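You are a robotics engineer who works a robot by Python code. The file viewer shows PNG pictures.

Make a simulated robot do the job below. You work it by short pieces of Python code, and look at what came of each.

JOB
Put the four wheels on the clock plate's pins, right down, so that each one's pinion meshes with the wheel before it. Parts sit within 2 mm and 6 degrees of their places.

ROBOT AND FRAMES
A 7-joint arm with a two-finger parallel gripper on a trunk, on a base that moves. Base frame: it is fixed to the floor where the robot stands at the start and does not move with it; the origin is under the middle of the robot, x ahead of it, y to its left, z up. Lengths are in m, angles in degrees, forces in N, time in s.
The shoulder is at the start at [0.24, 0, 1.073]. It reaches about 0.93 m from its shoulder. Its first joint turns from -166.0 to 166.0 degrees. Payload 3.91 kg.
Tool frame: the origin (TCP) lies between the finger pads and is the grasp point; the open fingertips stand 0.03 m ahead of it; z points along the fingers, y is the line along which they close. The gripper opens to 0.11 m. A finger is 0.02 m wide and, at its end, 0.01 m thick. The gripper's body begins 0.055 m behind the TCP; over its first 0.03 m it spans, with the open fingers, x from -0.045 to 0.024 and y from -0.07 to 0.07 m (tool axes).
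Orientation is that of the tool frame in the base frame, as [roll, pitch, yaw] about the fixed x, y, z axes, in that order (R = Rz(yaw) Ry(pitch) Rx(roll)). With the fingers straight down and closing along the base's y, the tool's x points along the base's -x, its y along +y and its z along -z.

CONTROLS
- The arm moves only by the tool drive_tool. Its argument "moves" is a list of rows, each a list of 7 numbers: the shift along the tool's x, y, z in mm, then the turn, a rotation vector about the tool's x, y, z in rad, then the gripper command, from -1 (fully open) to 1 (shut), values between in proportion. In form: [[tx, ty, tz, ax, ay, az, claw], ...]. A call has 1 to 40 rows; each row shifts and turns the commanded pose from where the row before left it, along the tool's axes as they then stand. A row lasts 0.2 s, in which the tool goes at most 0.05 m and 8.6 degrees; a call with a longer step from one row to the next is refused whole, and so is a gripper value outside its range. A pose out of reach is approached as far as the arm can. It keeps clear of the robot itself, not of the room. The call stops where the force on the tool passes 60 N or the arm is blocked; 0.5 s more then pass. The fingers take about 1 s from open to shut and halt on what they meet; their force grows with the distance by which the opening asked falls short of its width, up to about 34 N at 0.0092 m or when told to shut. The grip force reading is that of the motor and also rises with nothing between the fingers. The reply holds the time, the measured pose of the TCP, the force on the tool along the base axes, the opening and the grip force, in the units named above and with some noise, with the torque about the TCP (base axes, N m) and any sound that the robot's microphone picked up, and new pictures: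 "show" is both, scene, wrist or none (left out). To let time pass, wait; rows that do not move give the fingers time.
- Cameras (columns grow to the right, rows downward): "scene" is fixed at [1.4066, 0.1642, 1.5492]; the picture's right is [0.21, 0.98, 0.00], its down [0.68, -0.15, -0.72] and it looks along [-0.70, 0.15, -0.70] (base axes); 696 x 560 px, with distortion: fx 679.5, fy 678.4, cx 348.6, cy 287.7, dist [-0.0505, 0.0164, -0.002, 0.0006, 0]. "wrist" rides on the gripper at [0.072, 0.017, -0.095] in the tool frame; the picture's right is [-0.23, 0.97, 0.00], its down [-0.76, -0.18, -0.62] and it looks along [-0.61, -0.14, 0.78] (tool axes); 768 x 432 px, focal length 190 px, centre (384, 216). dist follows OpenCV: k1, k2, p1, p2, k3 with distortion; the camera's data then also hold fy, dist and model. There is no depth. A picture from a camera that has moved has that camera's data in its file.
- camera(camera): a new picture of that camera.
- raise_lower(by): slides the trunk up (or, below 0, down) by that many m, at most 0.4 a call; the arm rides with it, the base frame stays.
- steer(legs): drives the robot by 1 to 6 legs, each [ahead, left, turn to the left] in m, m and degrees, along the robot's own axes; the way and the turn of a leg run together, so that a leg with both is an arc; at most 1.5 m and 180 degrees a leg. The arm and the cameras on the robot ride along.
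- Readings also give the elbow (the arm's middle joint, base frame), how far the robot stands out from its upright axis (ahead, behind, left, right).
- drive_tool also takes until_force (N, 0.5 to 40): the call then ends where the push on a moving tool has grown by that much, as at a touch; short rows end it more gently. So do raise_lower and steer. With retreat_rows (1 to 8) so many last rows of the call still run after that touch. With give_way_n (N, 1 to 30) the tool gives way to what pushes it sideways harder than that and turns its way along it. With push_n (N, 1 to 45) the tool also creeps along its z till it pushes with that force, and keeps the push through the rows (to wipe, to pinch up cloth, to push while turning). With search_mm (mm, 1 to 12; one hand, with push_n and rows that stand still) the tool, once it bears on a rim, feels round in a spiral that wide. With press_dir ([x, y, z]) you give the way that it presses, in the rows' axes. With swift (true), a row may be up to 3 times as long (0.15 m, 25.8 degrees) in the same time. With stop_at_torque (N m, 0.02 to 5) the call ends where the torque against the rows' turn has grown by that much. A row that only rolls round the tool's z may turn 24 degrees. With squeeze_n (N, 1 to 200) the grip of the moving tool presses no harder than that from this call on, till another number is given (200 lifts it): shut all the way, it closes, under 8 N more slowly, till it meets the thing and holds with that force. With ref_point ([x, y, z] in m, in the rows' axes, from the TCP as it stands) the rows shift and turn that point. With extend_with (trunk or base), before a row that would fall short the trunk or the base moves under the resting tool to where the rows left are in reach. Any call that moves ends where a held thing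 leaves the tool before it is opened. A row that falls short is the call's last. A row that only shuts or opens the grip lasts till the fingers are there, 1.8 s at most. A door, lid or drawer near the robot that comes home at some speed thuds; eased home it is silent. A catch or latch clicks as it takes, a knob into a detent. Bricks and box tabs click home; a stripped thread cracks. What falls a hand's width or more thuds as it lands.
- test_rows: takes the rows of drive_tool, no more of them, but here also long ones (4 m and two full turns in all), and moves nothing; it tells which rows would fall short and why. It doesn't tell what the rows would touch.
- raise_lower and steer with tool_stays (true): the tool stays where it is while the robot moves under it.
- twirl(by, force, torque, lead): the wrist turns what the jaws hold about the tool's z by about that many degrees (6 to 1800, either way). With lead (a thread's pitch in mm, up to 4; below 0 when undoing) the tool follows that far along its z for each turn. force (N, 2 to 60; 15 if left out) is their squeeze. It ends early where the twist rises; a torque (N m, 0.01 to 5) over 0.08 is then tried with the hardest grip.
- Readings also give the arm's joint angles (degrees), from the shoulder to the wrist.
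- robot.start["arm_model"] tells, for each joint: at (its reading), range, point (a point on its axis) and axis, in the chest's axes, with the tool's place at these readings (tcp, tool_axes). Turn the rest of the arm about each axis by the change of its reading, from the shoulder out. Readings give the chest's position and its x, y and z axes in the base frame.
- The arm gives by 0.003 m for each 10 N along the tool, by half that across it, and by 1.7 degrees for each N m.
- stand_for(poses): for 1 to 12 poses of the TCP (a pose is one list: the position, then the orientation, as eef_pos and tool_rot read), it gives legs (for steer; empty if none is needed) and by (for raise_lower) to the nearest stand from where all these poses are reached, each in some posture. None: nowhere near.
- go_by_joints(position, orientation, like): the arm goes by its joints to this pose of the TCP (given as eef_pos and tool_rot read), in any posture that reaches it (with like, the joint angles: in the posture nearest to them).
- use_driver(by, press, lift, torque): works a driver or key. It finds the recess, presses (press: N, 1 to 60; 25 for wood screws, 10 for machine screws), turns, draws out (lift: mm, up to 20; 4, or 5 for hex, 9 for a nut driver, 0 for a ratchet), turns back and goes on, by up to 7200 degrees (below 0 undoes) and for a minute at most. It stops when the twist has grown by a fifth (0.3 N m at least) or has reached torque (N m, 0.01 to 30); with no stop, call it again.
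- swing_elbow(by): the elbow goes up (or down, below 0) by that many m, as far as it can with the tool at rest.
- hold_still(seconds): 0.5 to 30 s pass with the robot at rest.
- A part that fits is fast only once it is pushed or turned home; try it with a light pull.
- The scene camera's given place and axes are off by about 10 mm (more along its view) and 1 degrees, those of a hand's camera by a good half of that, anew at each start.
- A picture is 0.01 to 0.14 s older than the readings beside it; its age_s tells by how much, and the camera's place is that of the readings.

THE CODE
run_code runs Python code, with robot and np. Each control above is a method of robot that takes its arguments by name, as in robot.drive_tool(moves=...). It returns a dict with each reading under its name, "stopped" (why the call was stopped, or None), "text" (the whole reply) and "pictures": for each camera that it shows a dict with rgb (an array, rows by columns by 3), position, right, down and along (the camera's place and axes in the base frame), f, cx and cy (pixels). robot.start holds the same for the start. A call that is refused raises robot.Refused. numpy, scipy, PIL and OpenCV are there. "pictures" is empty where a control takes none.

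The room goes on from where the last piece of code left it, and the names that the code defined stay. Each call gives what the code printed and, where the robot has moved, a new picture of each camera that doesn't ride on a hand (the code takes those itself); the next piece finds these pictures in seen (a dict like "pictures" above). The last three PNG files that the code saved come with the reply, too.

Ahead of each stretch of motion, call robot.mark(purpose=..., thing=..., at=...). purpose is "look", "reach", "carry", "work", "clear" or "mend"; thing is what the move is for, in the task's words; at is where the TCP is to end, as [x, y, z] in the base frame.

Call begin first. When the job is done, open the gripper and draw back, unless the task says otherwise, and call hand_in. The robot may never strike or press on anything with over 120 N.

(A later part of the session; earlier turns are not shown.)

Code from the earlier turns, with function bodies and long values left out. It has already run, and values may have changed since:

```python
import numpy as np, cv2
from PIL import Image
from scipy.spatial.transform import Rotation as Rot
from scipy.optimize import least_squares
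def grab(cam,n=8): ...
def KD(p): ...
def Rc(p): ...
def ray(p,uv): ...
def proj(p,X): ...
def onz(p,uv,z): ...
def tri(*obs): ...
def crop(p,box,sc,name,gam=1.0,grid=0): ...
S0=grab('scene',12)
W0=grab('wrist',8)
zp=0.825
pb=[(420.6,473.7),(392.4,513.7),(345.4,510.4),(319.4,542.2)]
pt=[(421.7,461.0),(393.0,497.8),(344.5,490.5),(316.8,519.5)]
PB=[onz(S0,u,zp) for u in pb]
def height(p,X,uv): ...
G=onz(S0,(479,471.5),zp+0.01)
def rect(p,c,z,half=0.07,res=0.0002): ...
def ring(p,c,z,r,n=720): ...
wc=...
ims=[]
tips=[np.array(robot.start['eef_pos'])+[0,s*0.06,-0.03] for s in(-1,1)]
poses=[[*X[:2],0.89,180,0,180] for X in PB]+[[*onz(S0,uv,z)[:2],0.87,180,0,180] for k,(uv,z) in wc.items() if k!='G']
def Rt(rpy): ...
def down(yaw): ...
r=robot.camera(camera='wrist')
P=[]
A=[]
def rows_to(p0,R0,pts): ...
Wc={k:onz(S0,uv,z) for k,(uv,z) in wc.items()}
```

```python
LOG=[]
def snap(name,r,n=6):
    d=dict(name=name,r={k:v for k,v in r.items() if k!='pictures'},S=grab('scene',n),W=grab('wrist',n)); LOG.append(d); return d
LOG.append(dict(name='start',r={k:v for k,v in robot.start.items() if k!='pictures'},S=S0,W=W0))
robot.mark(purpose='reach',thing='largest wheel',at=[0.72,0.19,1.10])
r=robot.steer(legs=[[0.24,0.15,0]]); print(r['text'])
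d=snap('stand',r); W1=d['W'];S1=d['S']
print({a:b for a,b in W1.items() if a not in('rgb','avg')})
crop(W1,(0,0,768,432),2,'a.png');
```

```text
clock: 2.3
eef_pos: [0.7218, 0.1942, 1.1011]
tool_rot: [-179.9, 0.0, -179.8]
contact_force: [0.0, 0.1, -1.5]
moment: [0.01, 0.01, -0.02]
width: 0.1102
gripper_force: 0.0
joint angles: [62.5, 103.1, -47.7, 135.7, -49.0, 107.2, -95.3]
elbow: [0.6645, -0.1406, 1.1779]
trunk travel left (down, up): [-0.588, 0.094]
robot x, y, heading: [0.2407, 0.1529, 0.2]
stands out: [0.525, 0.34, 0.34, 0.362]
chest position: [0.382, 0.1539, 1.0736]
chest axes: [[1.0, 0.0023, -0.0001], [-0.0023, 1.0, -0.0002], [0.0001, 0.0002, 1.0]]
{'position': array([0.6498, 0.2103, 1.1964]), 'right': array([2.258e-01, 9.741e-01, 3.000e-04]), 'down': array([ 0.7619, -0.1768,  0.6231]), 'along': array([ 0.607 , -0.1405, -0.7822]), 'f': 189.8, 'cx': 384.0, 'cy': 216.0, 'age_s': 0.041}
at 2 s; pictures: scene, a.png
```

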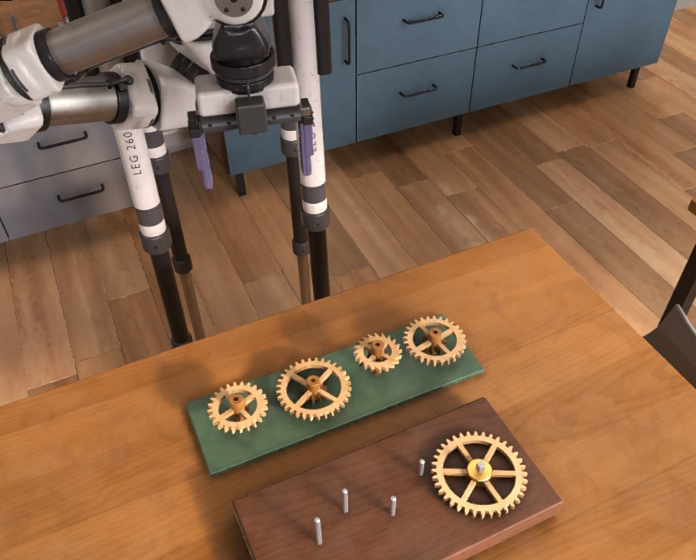

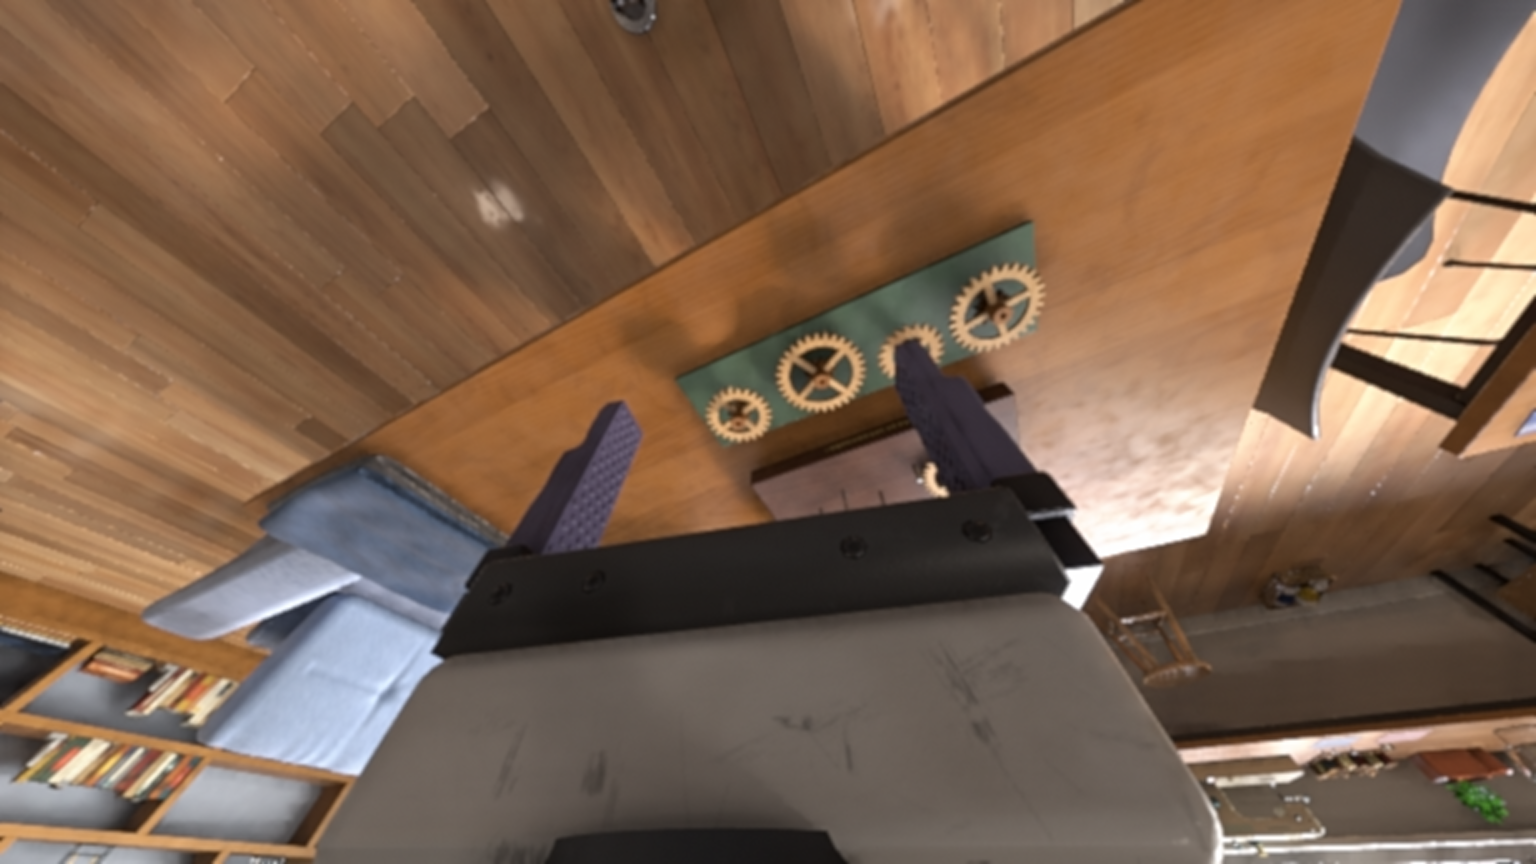

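```python
crop(W1,(325,100,535,260),7,'a.png',grid=10)
crop(S1,(180,90,330,200),9,'b.png',grid=10)
print(tri((S1,(312.7,379.8)),(W1,(411,191))))
print(tri((S1,(435,331.7)),(W1,(501,158))))
print(tri((S1,(235.4,398.4)),(W1,(368.3,212))))
tips=[np.array(r['eef_pos'])+[0,s*0.06,-0.03] for s in(-1,1)]
print(proj(S1,tips),proj(W1,tips))
```

```text
(array([0.86554007, 0.22642848, 0.85143207]), [array([-5.9,  1. ]), array([ 3.6, -0.4])])
(array([0.82944524, 0.40047262, 0.85818291]), [array([-6.5,  3.8]), array([ 6.5, -0.8])])
(array([0.8857734 , 0.12755749, 0.86877727]), [array([-5.5, -0.2]), array([ 3. , -0.5])])
[[202.38239691 186.11709826]
 [301.61802584 173.62749898]] [[311.88243826 203.84136191]
 [466.59186809 172.62096078]]
at 2 s; pictures: a.png, b.png
```

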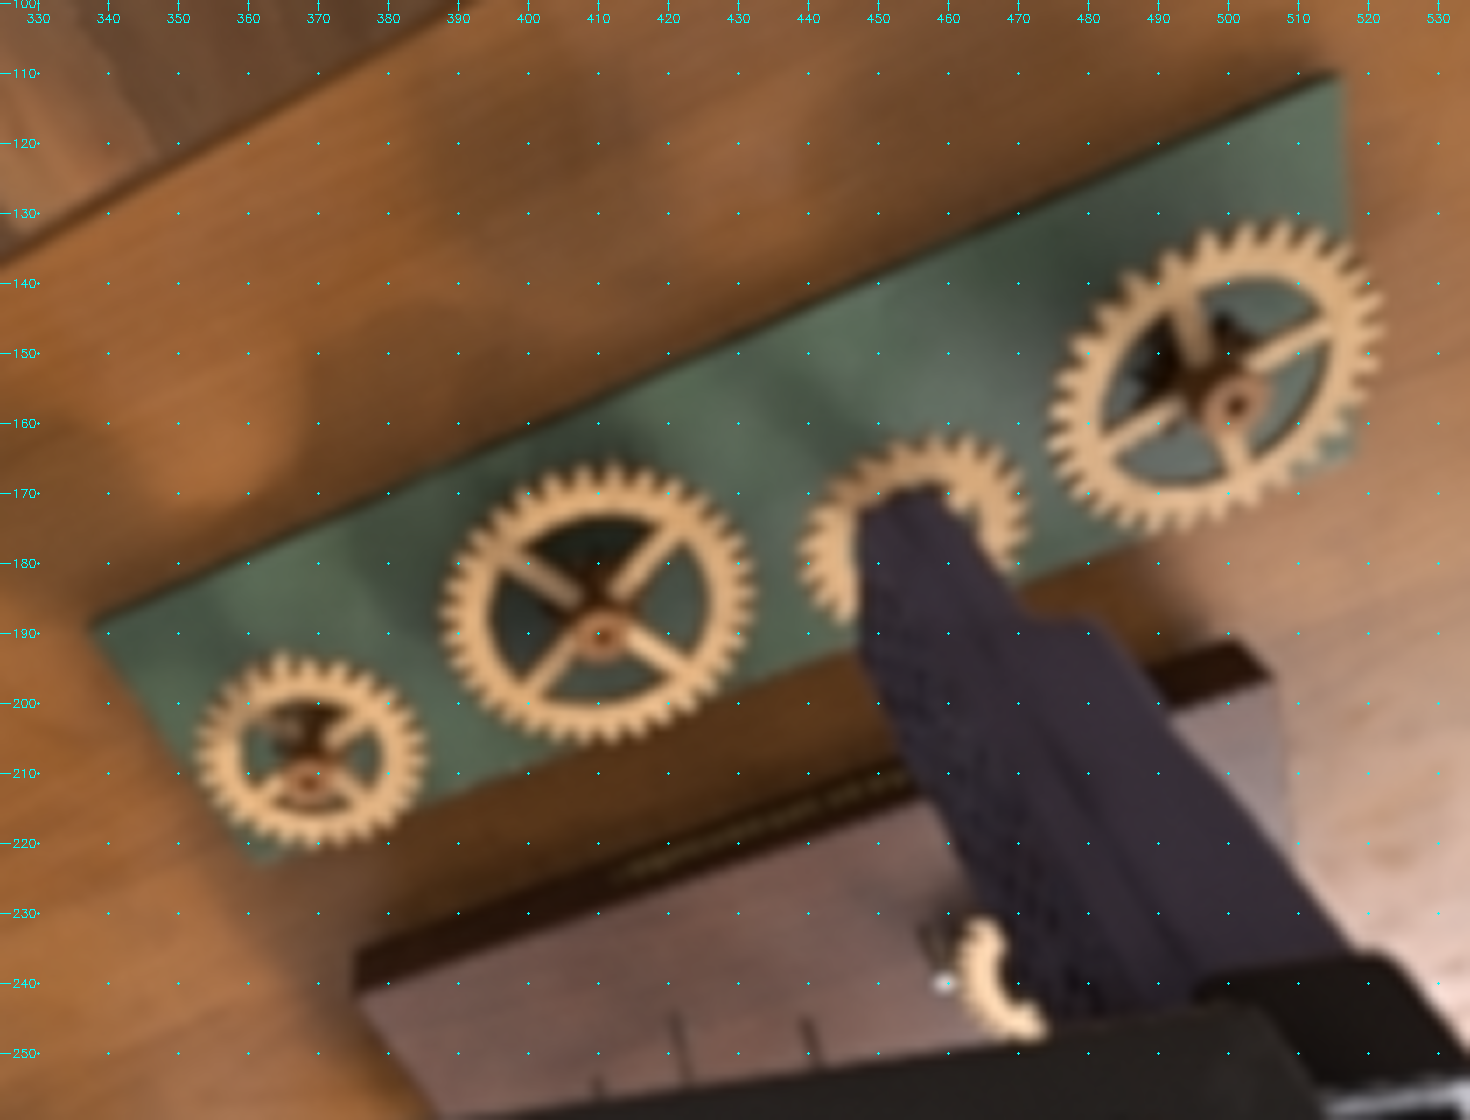

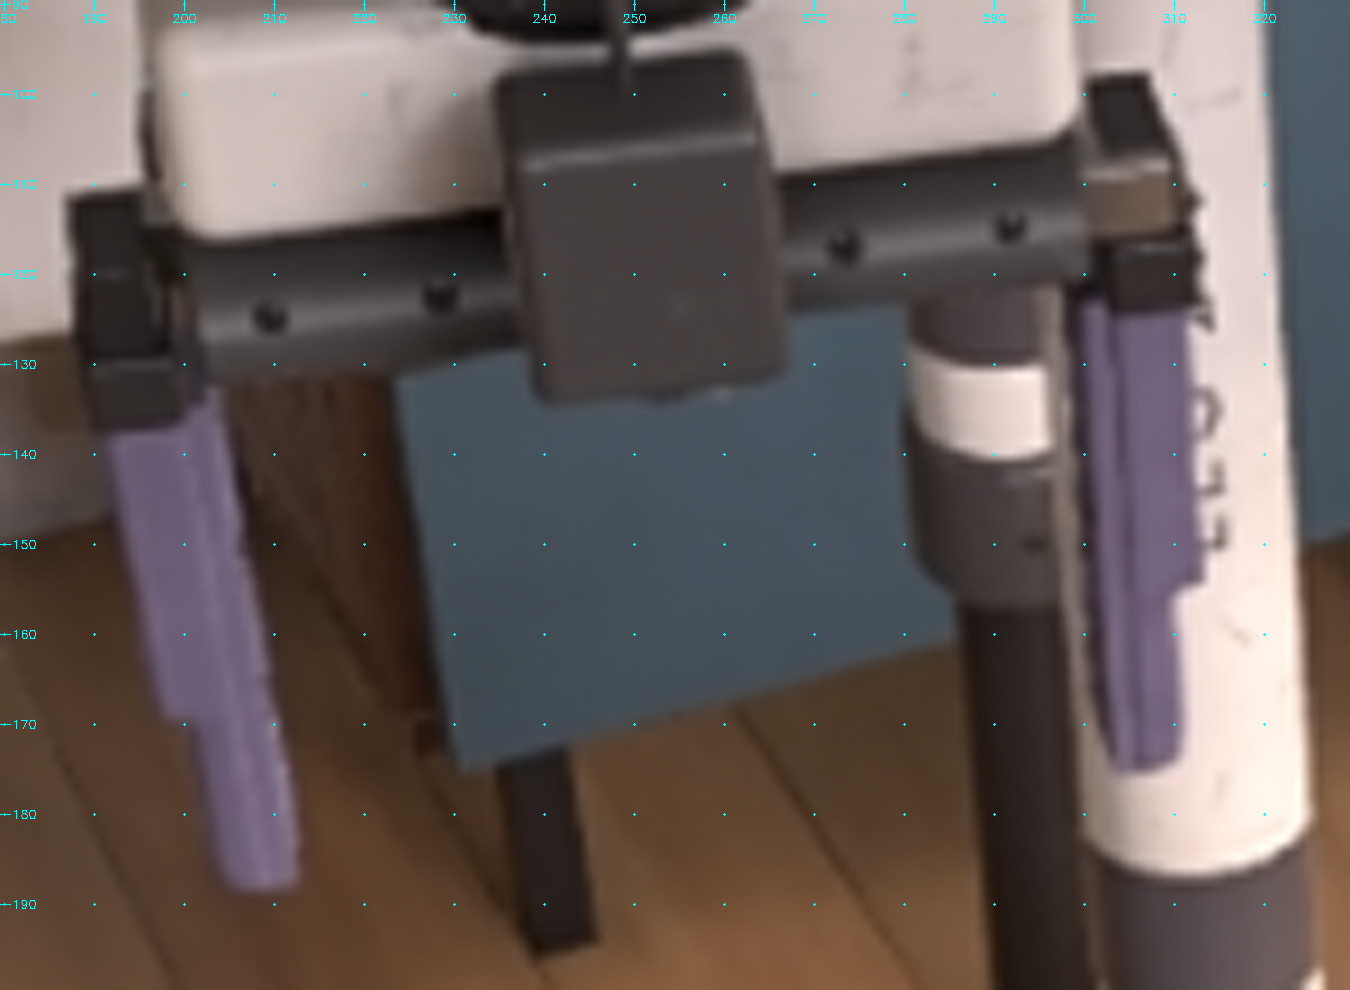

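```python
def gw(w): return float(np.clip(1-2*w/0.11,-1,1))
from scipy.spatial.transform import Slerp
def ease(n):
    t=np.arange(1,n+1)/n; return 0.5-0.5*np.cos(np.pi*t)
def bez(P,s):
    P=[np.array(q,float) for q in P]
    while len(P)>1: P=[a*(1-s)+b*s for a,b in zip(P[:-1],P[1:])]
    return P[0]
def path(p0,R0,ctrl,R1,g0,g1,step=0.035,nmin=2):
    P=[p0]+list(ctrl); ss=np.linspace(0,1,200); Q=np.array([bez(P,s) for s in ss])
    L=np.r_[0,np.cumsum(np.linalg.norm(np.diff(Q,axis=0),axis=1))]
    ang=(R0.inv()*R1).magnitude()
    n=max(nmin,int(np.ceil(L[-1]*np.pi/2/step)),int(np.ceil(ang*np.pi/2/np.radians(7))))
    sl=Slerp([0,1],Rot.concatenate([R0,R1]))
    return [(bez(P,np.interp(e*L[-1],L,ss)),sl(min(e,1.0)),g0+(g1-g0)*min(1,1.5*e)) for e in ease(n)]
CMD=dict(p=np.array(r['eef_pos']),R=Rt([180,0,-179.87]),g=-1.0)
def run(pts,**kw):
    rows=rows_to(CMD['p'],CMD['R'],pts)
    r=robot.drive_tool(moves=rows,**kw)
    CMD.update(p=np.array(pts[-1][0]),R=pts[-1][1],g=pts[-1][2])
    print('cmd',CMD['p'].round(4),CMD['R'].as_euler('xyz',degrees=True).round(2),'| stopped:',r['stopped'])
    print({k:r[k] for k in('clock','eef_pos','tool_rot','contact_force','moment','width','gripper_force','joint angles','elbow','chest position') if k in r})
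    return r
tgt=[0.862,0.233,0.945]
robot.mark(purpose='reach',thing='largest wheel',at=tgt)
r=run(path(CMD['p'],CMD['R'],[[0.85,0.23,1.05],tgt],down(13),-1,gw(0.05)))
d=snap('overA',r); W2=d['W'];S2=d['S']
print({a:b for a,b in W2.items() if a not in('rgb','avg')})
crop(W2,(0,0,768,432),2,'a.png'); crop(S2,(230,220,410,430),6,'b.png',grid=10);
```

```text
cmd [0.862 0.233 0.945] [ 180.    0. -167.] | stopped: None
{'clock': 4.7, 'eef_pos': [0.8608, 0.2319, 0.9462], 'tool_rot': [179.9, 0.0, -167.0], 'contact_force': [-0.4, -0.9, -0.3], 'moment': [-0.03, 0.01, -0.01], 'width': 0.0502, 'gripper_force': 0.1, 'joint angles': [51.8, 96.3, -80.6, 125.1, -79.4, 94.0, -118.7], 'elbow': [0.7293, -0.106, 1.1217], 'chest position': [0.3825, 0.1541, 1.0739]}
{'position': array([0.7872, 0.2321, 1.0406]), 'right': array([0.0024, 1.    , 0.0012]), 'down': array([ 0.7819, -0.0026,  0.6234]), 'along': array([ 6.234e-01, -6.000e-04, -7.819e-01]), 'f': 189.8, 'cx': 384.0, 'cy': 216.0, 'age_s': 0.03}
at 5 s; pictures: scene, a.png, b.png
```

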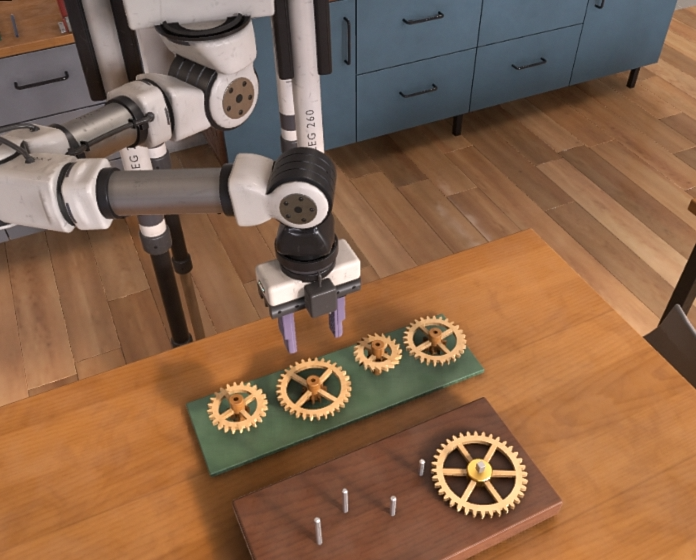

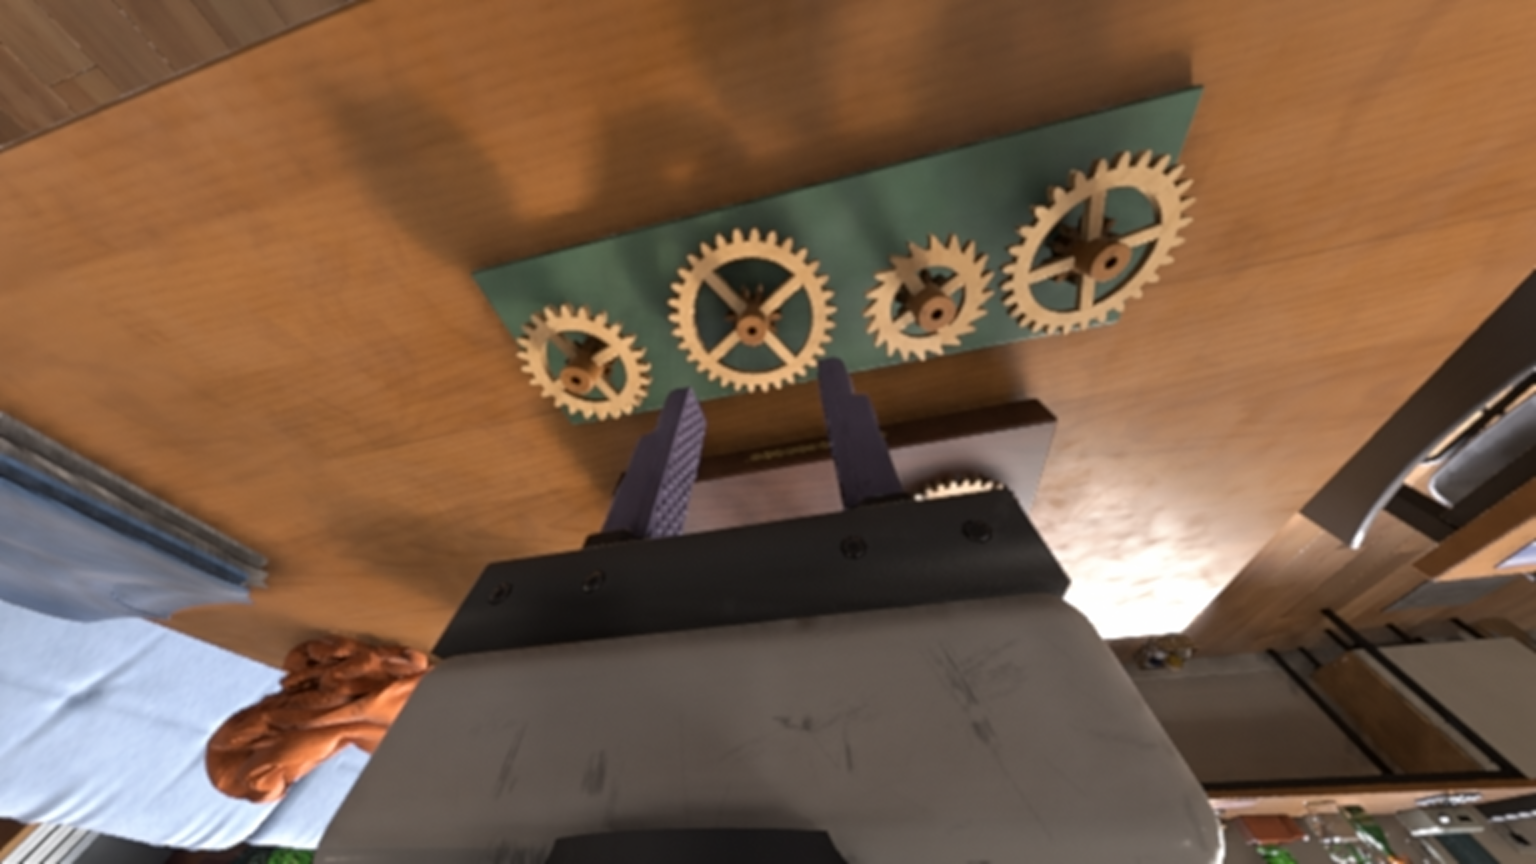

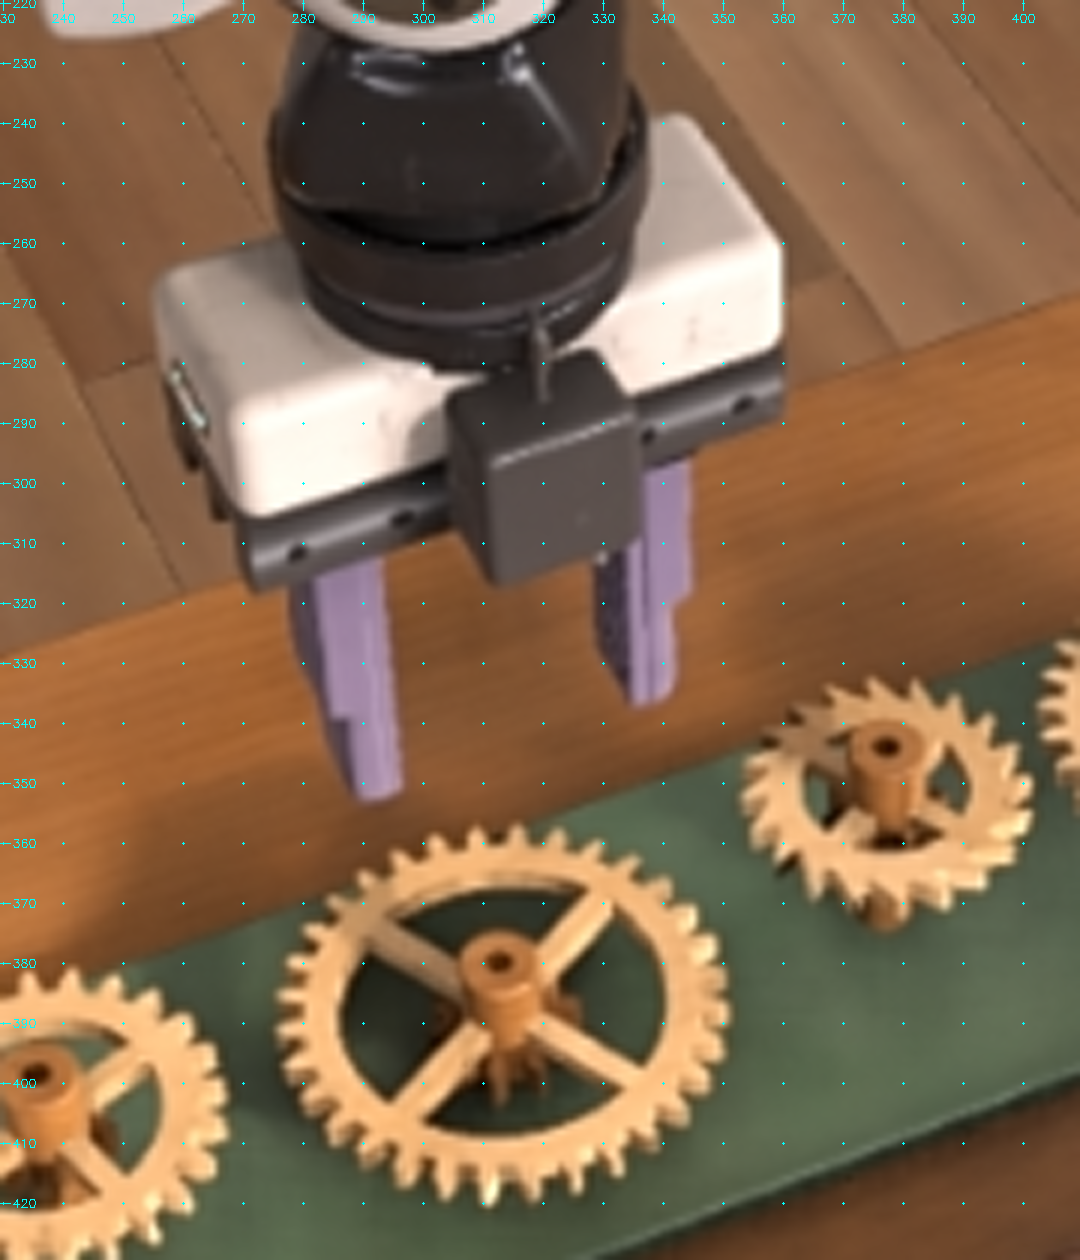

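```python
crop(W2,(225,100,445,250),7,'a.png',gam=0.8,grid=10)
crop(W2,(415,30,615,230),6,'b.png',gam=0.8,grid=10)
crop(W2,(325,105,435,225),11,'c.png',gam=0.6,grid=10);
```

```text
at 5 s; pictures: a.png, b.png, c.png
```

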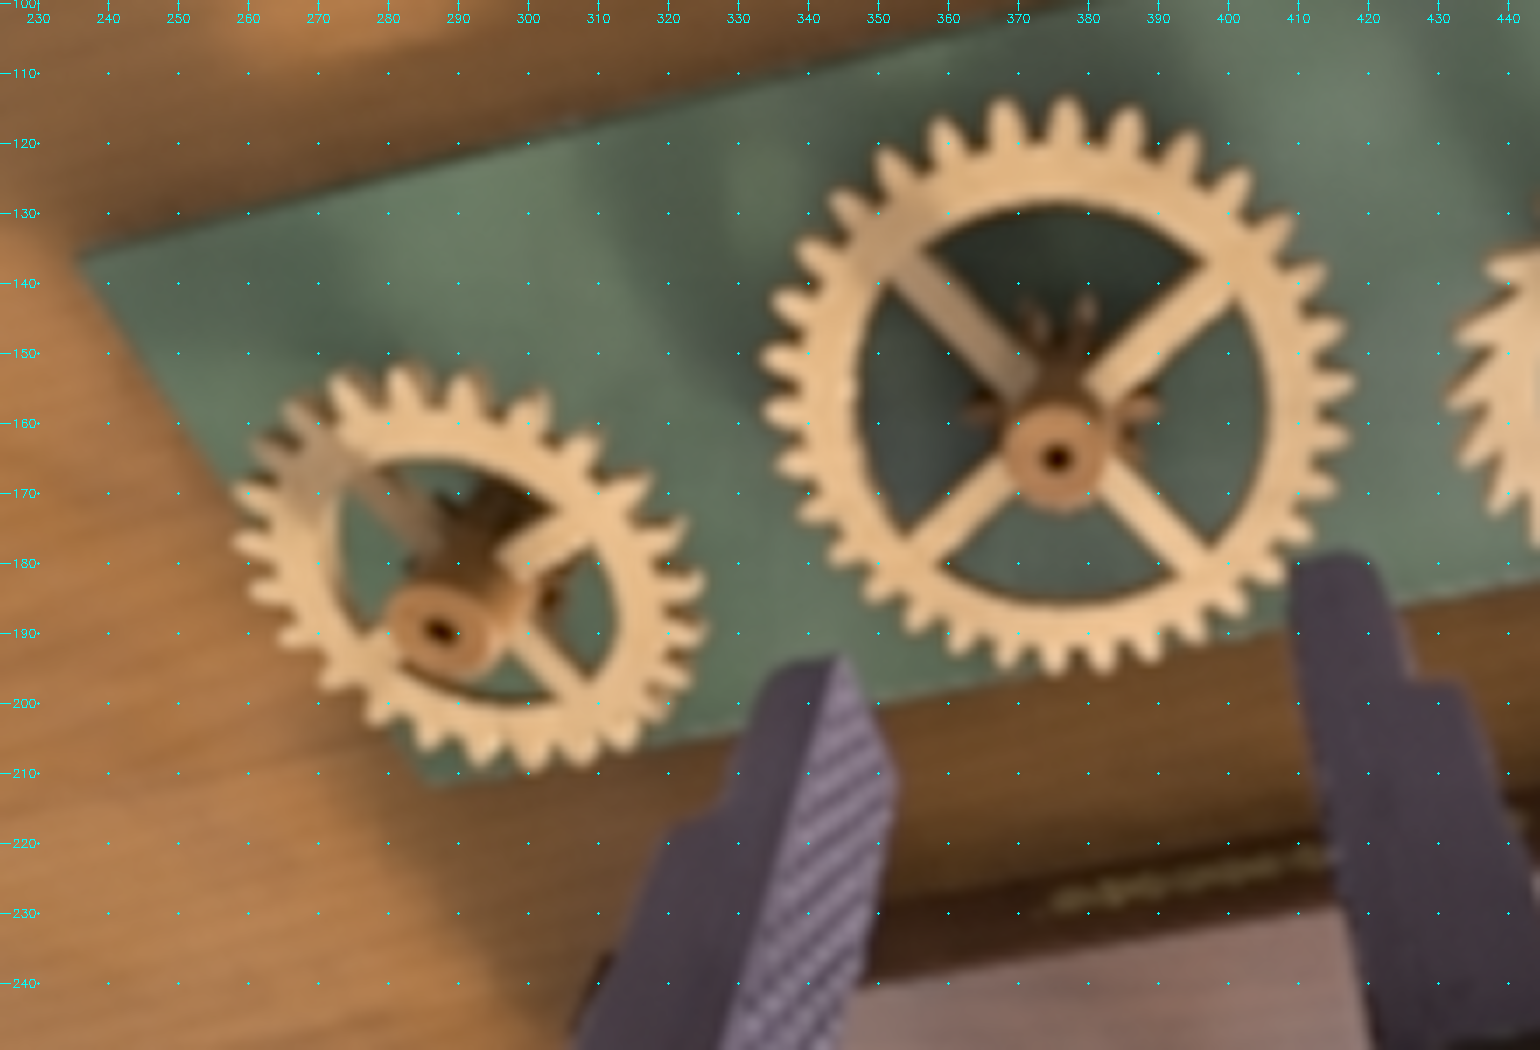

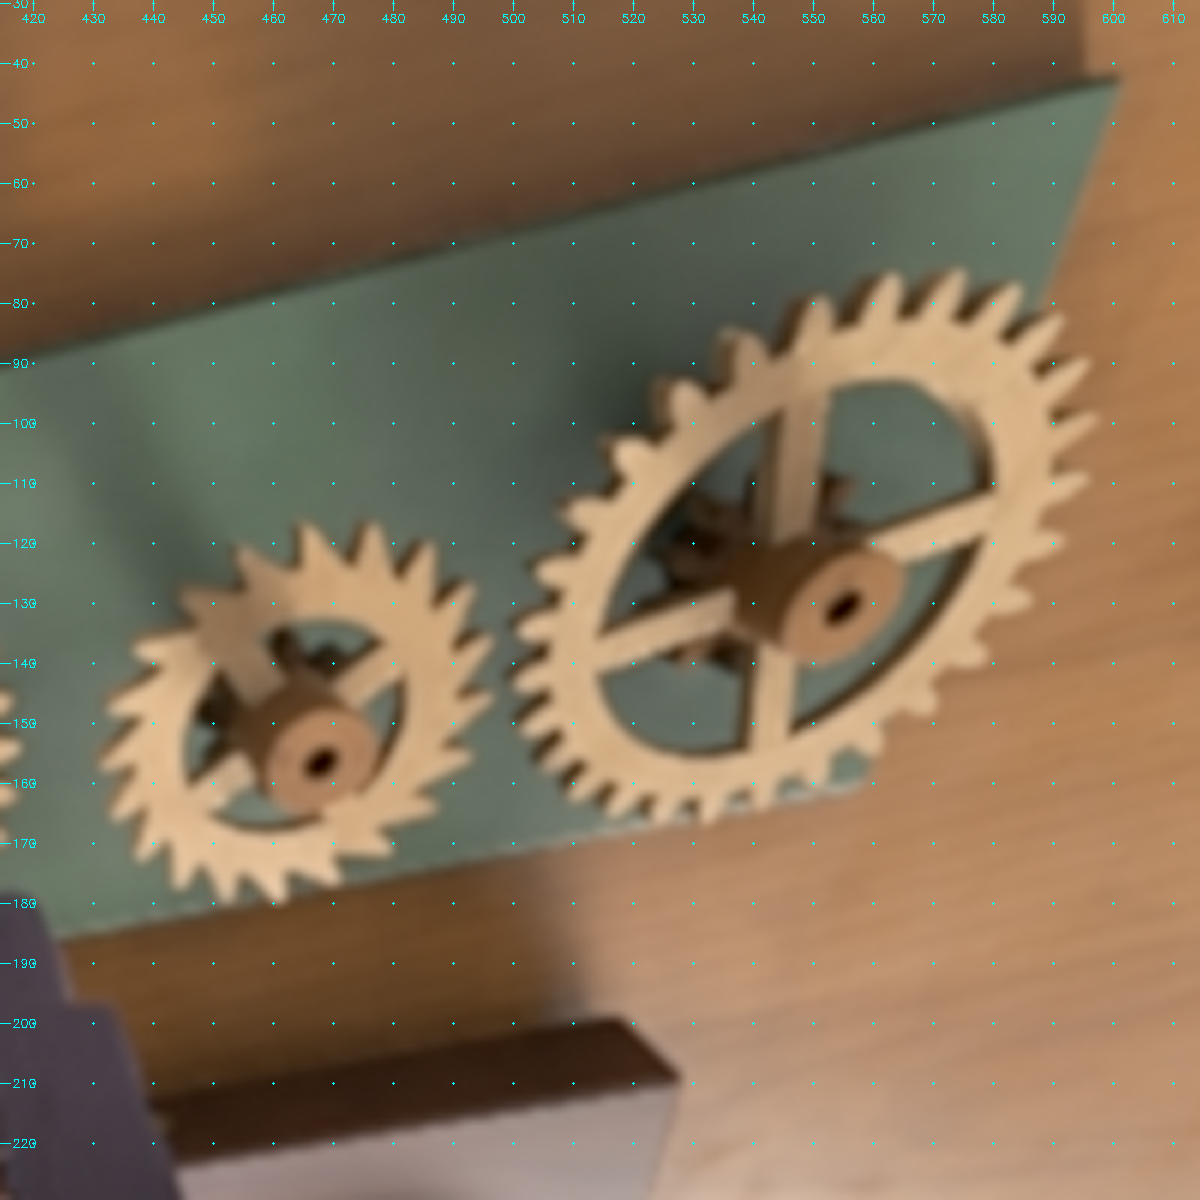

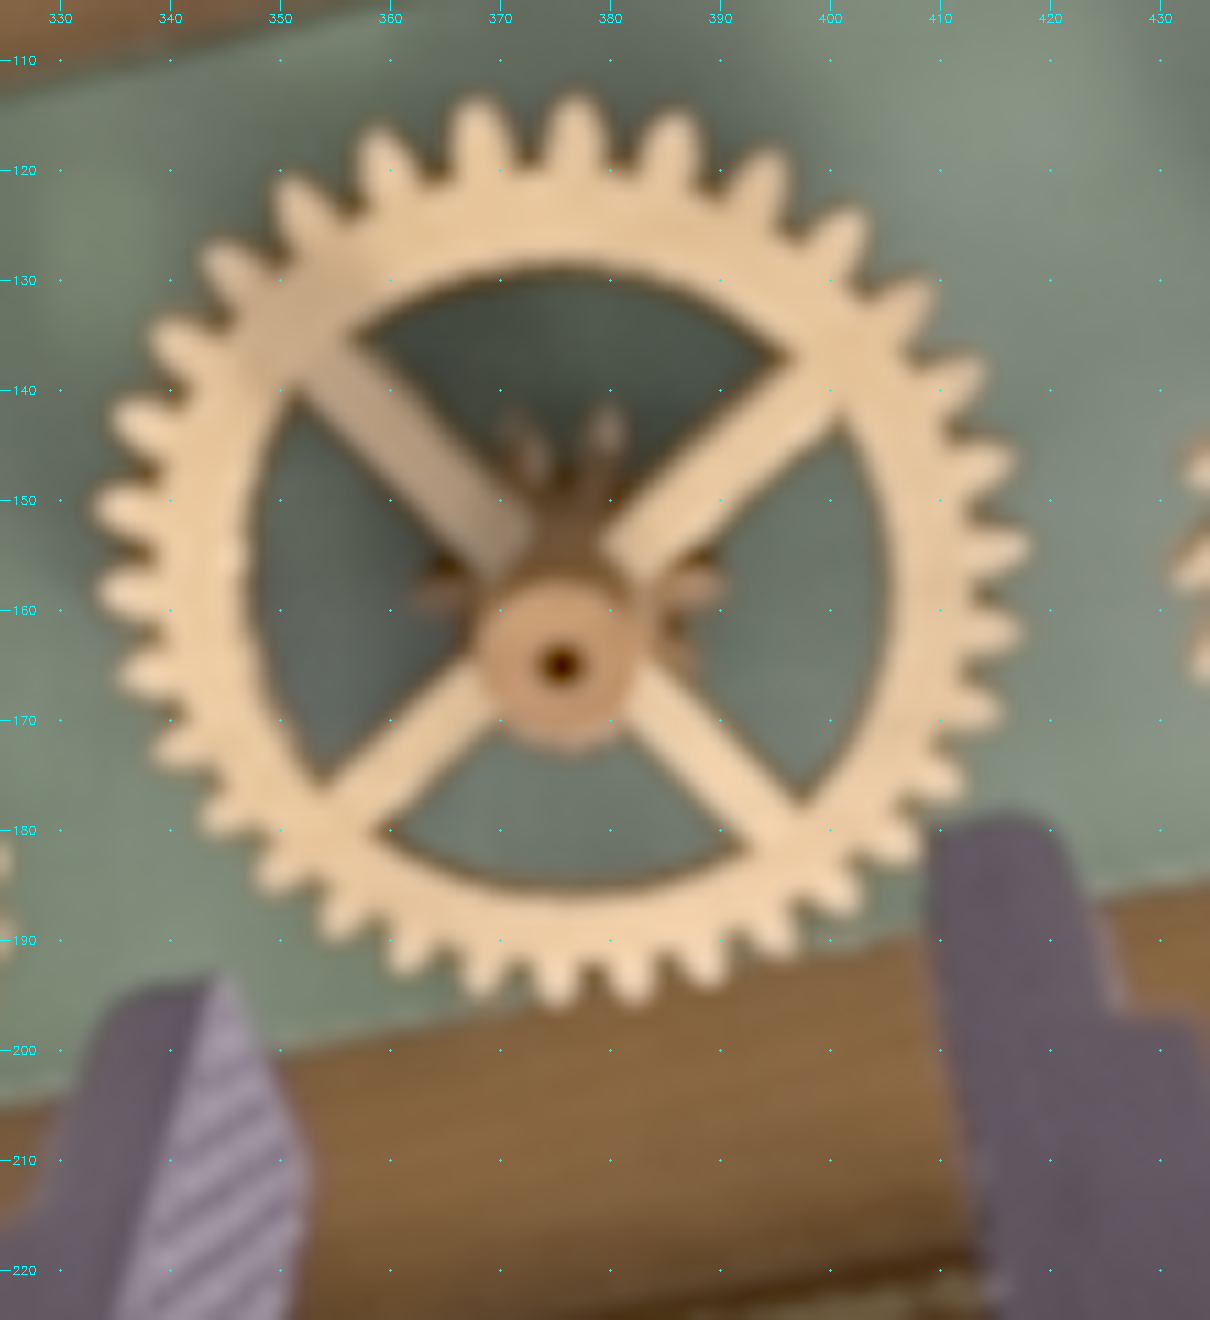

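```python
def blob(p,uv,rad=3.2,sign=-1,it=5):
    a=p['avg'].mean(2); u,v=uv
    for _ in range(it):
        g=np.linspace(-rad,rad,21); X,Y=np.meshgrid(g,g); m=X**2+Y**2<=rad**2
        s=cv2.remap(a,(X+u).astype(np.float32),(Y+v).astype(np.float32),cv2.INTER_CUBIC)*sign
        w=np.clip(s-(np.percentile(s[m],50)),0,None)*m
        u+=(w*X).sum()/w.sum(); v+=(w*Y).sum()/w.sum()
    return (float(u),float(v))
def orth(M):
    U,_,V=np.linalg.svd(M); return U@V
# nominal mount
Rtool0=orth(np.array(robot.start['arm_model']['tool_axes']).T)
MR=Rot.concatenate([Rot.from_matrix(Rt(d['r']['tool_rot']).as_matrix().T@orth(Rc(d['W'])).T) for d in LOG]).mean().as_matrix()
MR0=Rtool0.T@orth(Rc(W0)).T
print(MR.T.round(4),MR0.T.round(4)); MR=MR0
MP=np.array([0.0718,0.0168,-0.0948])
def hand(W):
    R=orth(Rc(W)).T@MR.T; return W['position']-R@MP,R
for d in LOG: 
    p,R=hand(d['W']); print(p.round(4),d['r']['eef_pos'],Rot.from_matrix(R).as_euler('xyz',degrees=True).round(2),d['r']['tool_rot'])
OBS=[]  # (cam, log index, point name, uv, sigma)
def add(c,i,n,uv,s=0.3,b=0):
    if b: uv=blob(LOG[i][c],uv,b)
    OBS.append((c,i,n,np.array(uv,float),s))
for n,uv in zip('ABCD',[(312.7,379.8),(435,331.7),(235.4,398.4),(377.2,344.0)]): add('S',0,'h'+n,uv,0.15,3.2)
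for n,uv in zip('ABC',[(410.8,190.4),(501,157.4),(368.6,211.1)]): add('W',1,'h'+n,uv,0.25,1.8)
for n,uv in zip('ABCD',[(375.6,165),(555,130.5),(287.5,189.7),(468,156.5)]): add('W',2,'h'+n,uv,0.15,4)
for n,o in dict(m1=[(186,403.5),(413.5,245.3),(337.3,189.5),(235.7,136.8)],m2=[(210,473.5),None,(362,223.5),(286.5,212.3)],m3=[(484,369),None,(518.3,165),(558,161.5)],m4=[(442,313),(562.5,199.8),(516,110.5),(601.3,43)],p2=[(483.5,396.3),None,(506.5,196.3),(528,209.5)],p1=[(232.3,501.5),None,(375,241.5),None],t1=[(421.7,461),None,(459.5,240),None]).items():
    add('S',0,n,o[0],0.5)
    for i in range(3):
        if o[i+1]: add('W',i,n,o[i+1],0.5)
for i,o in enumerate([[(83,44.7),(98.7,43.2),(137,39.2),(152.5,37.3)],[(209.5,124.7),(228.4,122.5),(273.4,117),(291.8,115)],[(279,311.5),(296.3,306),(337.3,292),(353.3,286.7)]]):
    for j,uv in enumerate(o): add('S',i,'@s%d'%j,uv,0.3)
for j,uv in enumerate([(249.5,296),(296.5,290),(426,273.3),(488,265)]): add('W',0,'@w%d'%j,uv,1.0)
add('W',2,'@f0',(345,192.7),0.5); add('W',2,'@f1',(408.5,179.5),0.5); add('W',0,'@f0',(312.7,199.5),0.7); add('W',0,'@f1',(447.3,171.5),0.7)
def hp(n,h,w):
    j=int(n[2])
    if n[1]=='s': return np.array([-h[0],[-h[1],-h[2],h[2],h[1]][j],h[3]])
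    if n[1]=='w': return np.array([h[0],[-h[1],-h[2],h[2],h[1]][j],h[3]])
    if n[1]=='f': return np.array([h[4],(w/2+h[6])*[-1,1][j],h[5]])
def camS(x,p=None):
    p=dict(p or S0); R=Rot.from_rotvec(x[3:6]).as_matrix()@orth(Rc(S0)).T
    p.update(position=S0['position']+x[:3],right=R[:,0],down=R[:,1],along=R[:,2]); return p
def camW(x,W):
    t,R=hand(W); p=dict(W); Q=R@Rot.from_rotvec(x[9:12]).as_matrix()@MR
    p.update(position=t+R@(MP+x[6:9]),right=Q[:,0],down=Q[:,1],along=Q[:,2],cx=383.5,cy=215.5); return p
H0=np.array([0.02,0.05,0.027,-0.063,0.008,0.03,0.0]); HS=np.array([.01,.01,.01,.01,.002,.0007,.001])
def bundle(verbose=True):
    global CAL,PT
    names=sorted({o[2] for o in OBS if o[2][0]!='@'})
    X0=[tri(*[(LOG[i][c],uv) for c,i,m,uv,s in OBS if m==n])[0] for n in names]
    x0=np.r_[np.zeros(12),H0,np.ravel(X0)]
    def f(x,raw=False):
        P=dict(zip(names,x[19:].reshape(-1,3))); cs=camS(x); cw={i:camW(x,LOG[i]['W']) for i in {o[1] for o in OBS}}
        res=[]
        for c,i,n,uv,s in OBS:
            if n[0]=='@':
                t,R=hand(LOG[i]['W']); X=t+R@hp(n,x[12:19],LOG[i]['r']['width'])
            else: X=P[n]
            e=proj(cs if c=='S' else cw[i],X)[0]-uv
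            res.append(e if raw else e/s)
        if raw: return res
        zm=np.array([P['m%d'%k][2] for k in(1,2,3,4)])
        return np.r_[np.ravel(res),x[:3]/0.012,x[3:6]/0.017,x[6:9]/0.006,x[9:12]/0.01,(x[12:19]-H0)/HS,(zm-zm.mean())/0.0002,(P['p1'][2]-P['p2'][2])/0.0002]
    r=least_squares(f,x0,x_scale=0.001,loss='soft_l1',f_scale=2); CAL=r.x; PT=dict(zip(names,r.x[19:].reshape(-1,3)))
    sd=np.sqrt(np.diag(np.linalg.inv(r.jac.T@r.jac)))
    print('cost',r.cost,len(r.fun)-len(x0)); print('scene',(r.x[:6]*1000).round(1),(sd[:6]*1000).round(1)); print('wrist',(r.x[6:12]*1000).round(1),(sd[6:12]*1000).round(1)); print('hand',(r.x[12:19]*1000).round(1))
    for n,s in zip(names,sd[19:].reshape(-1,3)): print(n,PT[n].round(4),(s*1000).round(1))
    if verbose:
        for o,e in zip(OBS,f(r.x,True)):
            if np.abs(e).max()>1.5*o[4]: print(o[:3],e.round(2))
bundle()
```

```text
[[-0.2286  0.9735 -0.0012]
 [-0.7612 -0.1796 -0.6232]
 [-0.6069 -0.1416  0.7821]] [[-2.276e-01  9.737e-01 -5.000e-04]
 [-7.614e-01 -1.783e-01 -6.233e-01]
 [-6.071e-01 -1.415e-01  7.820e-01]]
[0.4803 0.0389 1.1009] [0.4797, 0.0382, 1.1008] [-179.99    0.    179.99] [-179.9, 0.0, -179.9]
[0.7216 0.1936 1.1016] [0.7218, 0.1942, 1.1011] [-1.7999e+02 -2.0000e-02 -1.7989e+02] [-179.9, 0.0, -179.8]
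[0.8609 0.232  0.9458] [0.8608, 0.2319, 0.9462] [ 1.7997e+02  1.0000e-02 -1.6698e+02] [179.9, 0.0, -167.0]
cost 18.53478458739031 76
scene [ 11.    6.2  16.5 -13.3  -9.8  10.7] [0.7 1.1 1.9 1.2 1.3 1. ]
wrist [11.2  6.4 -9.9  1.4 -1.9 -5.3] [0.3 0.2 1.5 1.3 1.4 1.4]
hand [ 23.6  45.8  25.1 -65.2   8.7  30.2   1.3]
hA [0.8673 0.2269 0.841 ] [0.3 0.3 1.6]
hB [0.8269 0.4073 0.8498] [0.4 0.4 1.6]
hC [0.8899 0.1244 0.8592] [0.3 0.3 1.5]
hD [0.8465 0.3195 0.8679] [0.3 0.3 1.6]
m1 [0.8457 0.0547 0.8087] [0.6 0.6 1.6]
m2 [0.9613 0.0803 0.8089] [0.8 0.6 1.6]
m3 [0.8753 0.4679 0.8088] [0.6 0.7 1.6]
m4 [0.7591 0.4416 0.8088] [0.5 0.7 1.6]
p1 [1.0175 0.106  0.8341] [0.8 0.6 1.7]
p2 [0.9362 0.442  0.8342] [0.7 0.7 1.7]
t1 [1.0279 0.3296 0.8638] [0.9 0.7 2. ]
('W', 0, 'm1') [0.14 0.91]
at 5 s; pictures: none, as the robot has not moved
```

```python
def gear(N,ph,m=0.003,add=1.0,ded=1.2,tw=0.42):
    rp=N*m/2; P=[]
    for k in range(N):
        a=np.radians(ph)+2*np.pi*k/N; w=tw*np.pi*m/2
        for r,y in[(rp-ded*m,-w),(rp,-w),(rp+add*m,-w*0.35),(rp+add*m,w*0.35),(rp,w),(rp-ded*m,w)]:
            P.append([r*np.cos(a)-y*np.sin(a),r*np.sin(a)+y*np.cos(a)])
    return np.array(P)
def circ(r,n=48): a=np.arange(n)*2*np.pi/n; return np.c_[r*np.cos(a),r*np.sin(a)]
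def at(P,c,z): return np.c_[P+np.array(c[:2]),np.full(len(P),z)]
def over(p,box,sc,curves,name=None,gam=0.8):
    a=crop(p,box,sc,None,gam)
    for C,col in curves:
        uv=(proj(p,C)-box[:2]+0.5)*sc-0.5
        cv2.polylines(a,[np.round(uv*16).astype(np.int32)],True,col,1,cv2.LINE_AA,4)
    if name: Image.fromarray(a).save(name)
    return a
def boxat(p,X,h):
    u,v=proj(p,X)[0]; H,Wd=p['rgb'].shape[:2]; u=int(np.clip(u,h,Wd-h)); v=int(np.clip(v,h,H-h)); return (u-h,v-h,u+h,v+h)
def samp(p,X,ch=0):
    uv=proj(p,X).astype(np.float32); return cv2.remap(np.ascontiguousarray(p['avg'][...,ch]),uv[None,:,0],uv[None,:,1],cv2.INTER_CUBIC)[0]
def phase(p,c,z,r,N,sec=None):
    n=1440; a=np.arange(n)*2*np.pi/n
    v=np.mean([ring(p,c,z,rr,n)[:,0] for rr in np.atleast_1d(r)],0)
    w=np.ones(n) if sec is None else np.clip(np.cos(np.clip(((a-np.radians(sec[0])+np.pi)%(2*np.pi)-np.pi)/np.radians(sec[1]),-1,1)*np.pi/2),0,1)**2
    F=((v-(v*w).sum()/w.sum())*w*np.exp(1j*N*a)).sum()/w.sum()*2
    return round(float(np.degrees(np.angle(F))/N),2),round(float(abs(F)),1)
cs=camS(CAL,S2); cw=camW(CAL,W2); cw1=camW(CAL,W1)
NT=dict(A=32,B=28,C=24,D=20,G=36)
for k in 'ABCD':
    h=PT['h'+k]; N=NT[k]; rp=N*0.0015
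    for dz in(0.012,0.014,0.016,0.018):
        print(k,dz,[phase(p,h,h[2]-dz,[rp,rp+0.001],N) for p in(cs,cw)],[phase(p,h,h[2]-dz,np.linspace(rp*0.5,rp-0.013,3),4) for p in(cs,cw)])
ims=[]
for p,hh,sc in((cs,42,9),(cw,54,7)):
    row=[]
    for k in 'AB':
        h=PT['h'+k]; N=NT[k]; rp=N*0.0015; z=h[2]-0.014
        ph=phase(cw,h,z,[rp],N)[0]
        row.append(over(p,boxat(p,[*h[:2],z],hh),sc,[(at(gear(N,ph),h,z),(0,0,255)),(at(circ(0.009),h,h[2]),(0,0,255)),(at(circ(0.009),h,z),(255,0,0)),(at(circ(rp-0.0115),h,z),(255,0,0))]))
    ims.append(np.hstack(row))
Image.fromarray(np.vstack(ims)).save('a.png')
def fingers(W,w):
    t,R=hand(W); C=[]
    for s in(-1,1):
        y0=s*w/2; y1=s*(w/2+0.01)
        C+=[(t+np.array([[.01,y0,.03],[-.01,y0,.03],[-.01,y1,.03],[.01,y1,.03]])@R.T,(0,255,0)),(t+np.array([[.01,y0,.03],[-.01,y0,.03],[-.01,y0,-.03],[.01,y0,-.03]])@R.T,(255,255,0))]
    return C
over(cs,(270,290,355,365),12,fingers(W2,0.05),'b.png'); over(cw,(300,165,460,280),8,fingers(W2,0.05),'c.png');
```

```text
A 0.012 [(-1.76, 28.6), (-2.5, 61.1)] [(42.42, 50.6), (42.6, 39.9)]
A 0.014 [(-2.44, 55.0), (-2.46, 69.9)] [(41.99, 54.0), (42.49, 42.0)]
A 0.016 [(-2.59, 60.2), (-2.41, 65.1)] [(41.94, 53.4), (42.51, 43.0)]
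A 0.018 [(-2.48, 38.4), (-2.36, 47.7)] [(41.97, 54.2), (42.5, 42.7)]
B 0.012 [(-2.18, 27.0), (-3.01, 36.0)] [(22.8, 46.7), (23.11, 36.5)]
B 0.014 [(-3.09, 46.8), (-3.0, 52.9)] [(22.75, 49.6), (22.92, 36.0)]
B 0.016 [(-3.48, 44.2), (-3.02, 34.1)] [(22.87, 48.7), (22.59, 32.8)]
B 0.018 [(-3.36, 20.4), (3.86, 4.7)] [(23.35, 45.9), (22.24, 28.0)]
C 0.012 [(1.45, 12.2), (0.65, 38.6)] [(26.57, 41.8), (31.92, 37.7)]
C 0.014 [(0.61, 39.6), (0.64, 53.8)] [(26.95, 51.5), (31.22, 39.8)]
C 0.016 [(0.52, 55.9), (0.67, 41.2)] [(27.42, 57.2), (30.36, 37.3)]
C 0.018 [(0.61, 49.7), (0.5, 12.7)] [(27.64, 56.8), (28.56, 31.1)]
D 0.012 [(-8.72, 20.4), (8.66, 42.9)] [(43.31, 38.0), (43.46, 46.0)]
D 0.014 [(8.57, 37.7), (8.55, 53.5)] [(43.1, 46.6), (43.68, 42.2)]
D 0.016 [(8.0, 38.9), (8.26, 43.7)] [(42.76, 47.7), (43.91, 35.6)]
D 0.018 [(8.67, 22.8), (7.97, 20.0)] [(42.05, 39.5), (44.39, 27.4)]
at 5 s; pictures: a.png, b.png, c.png
```

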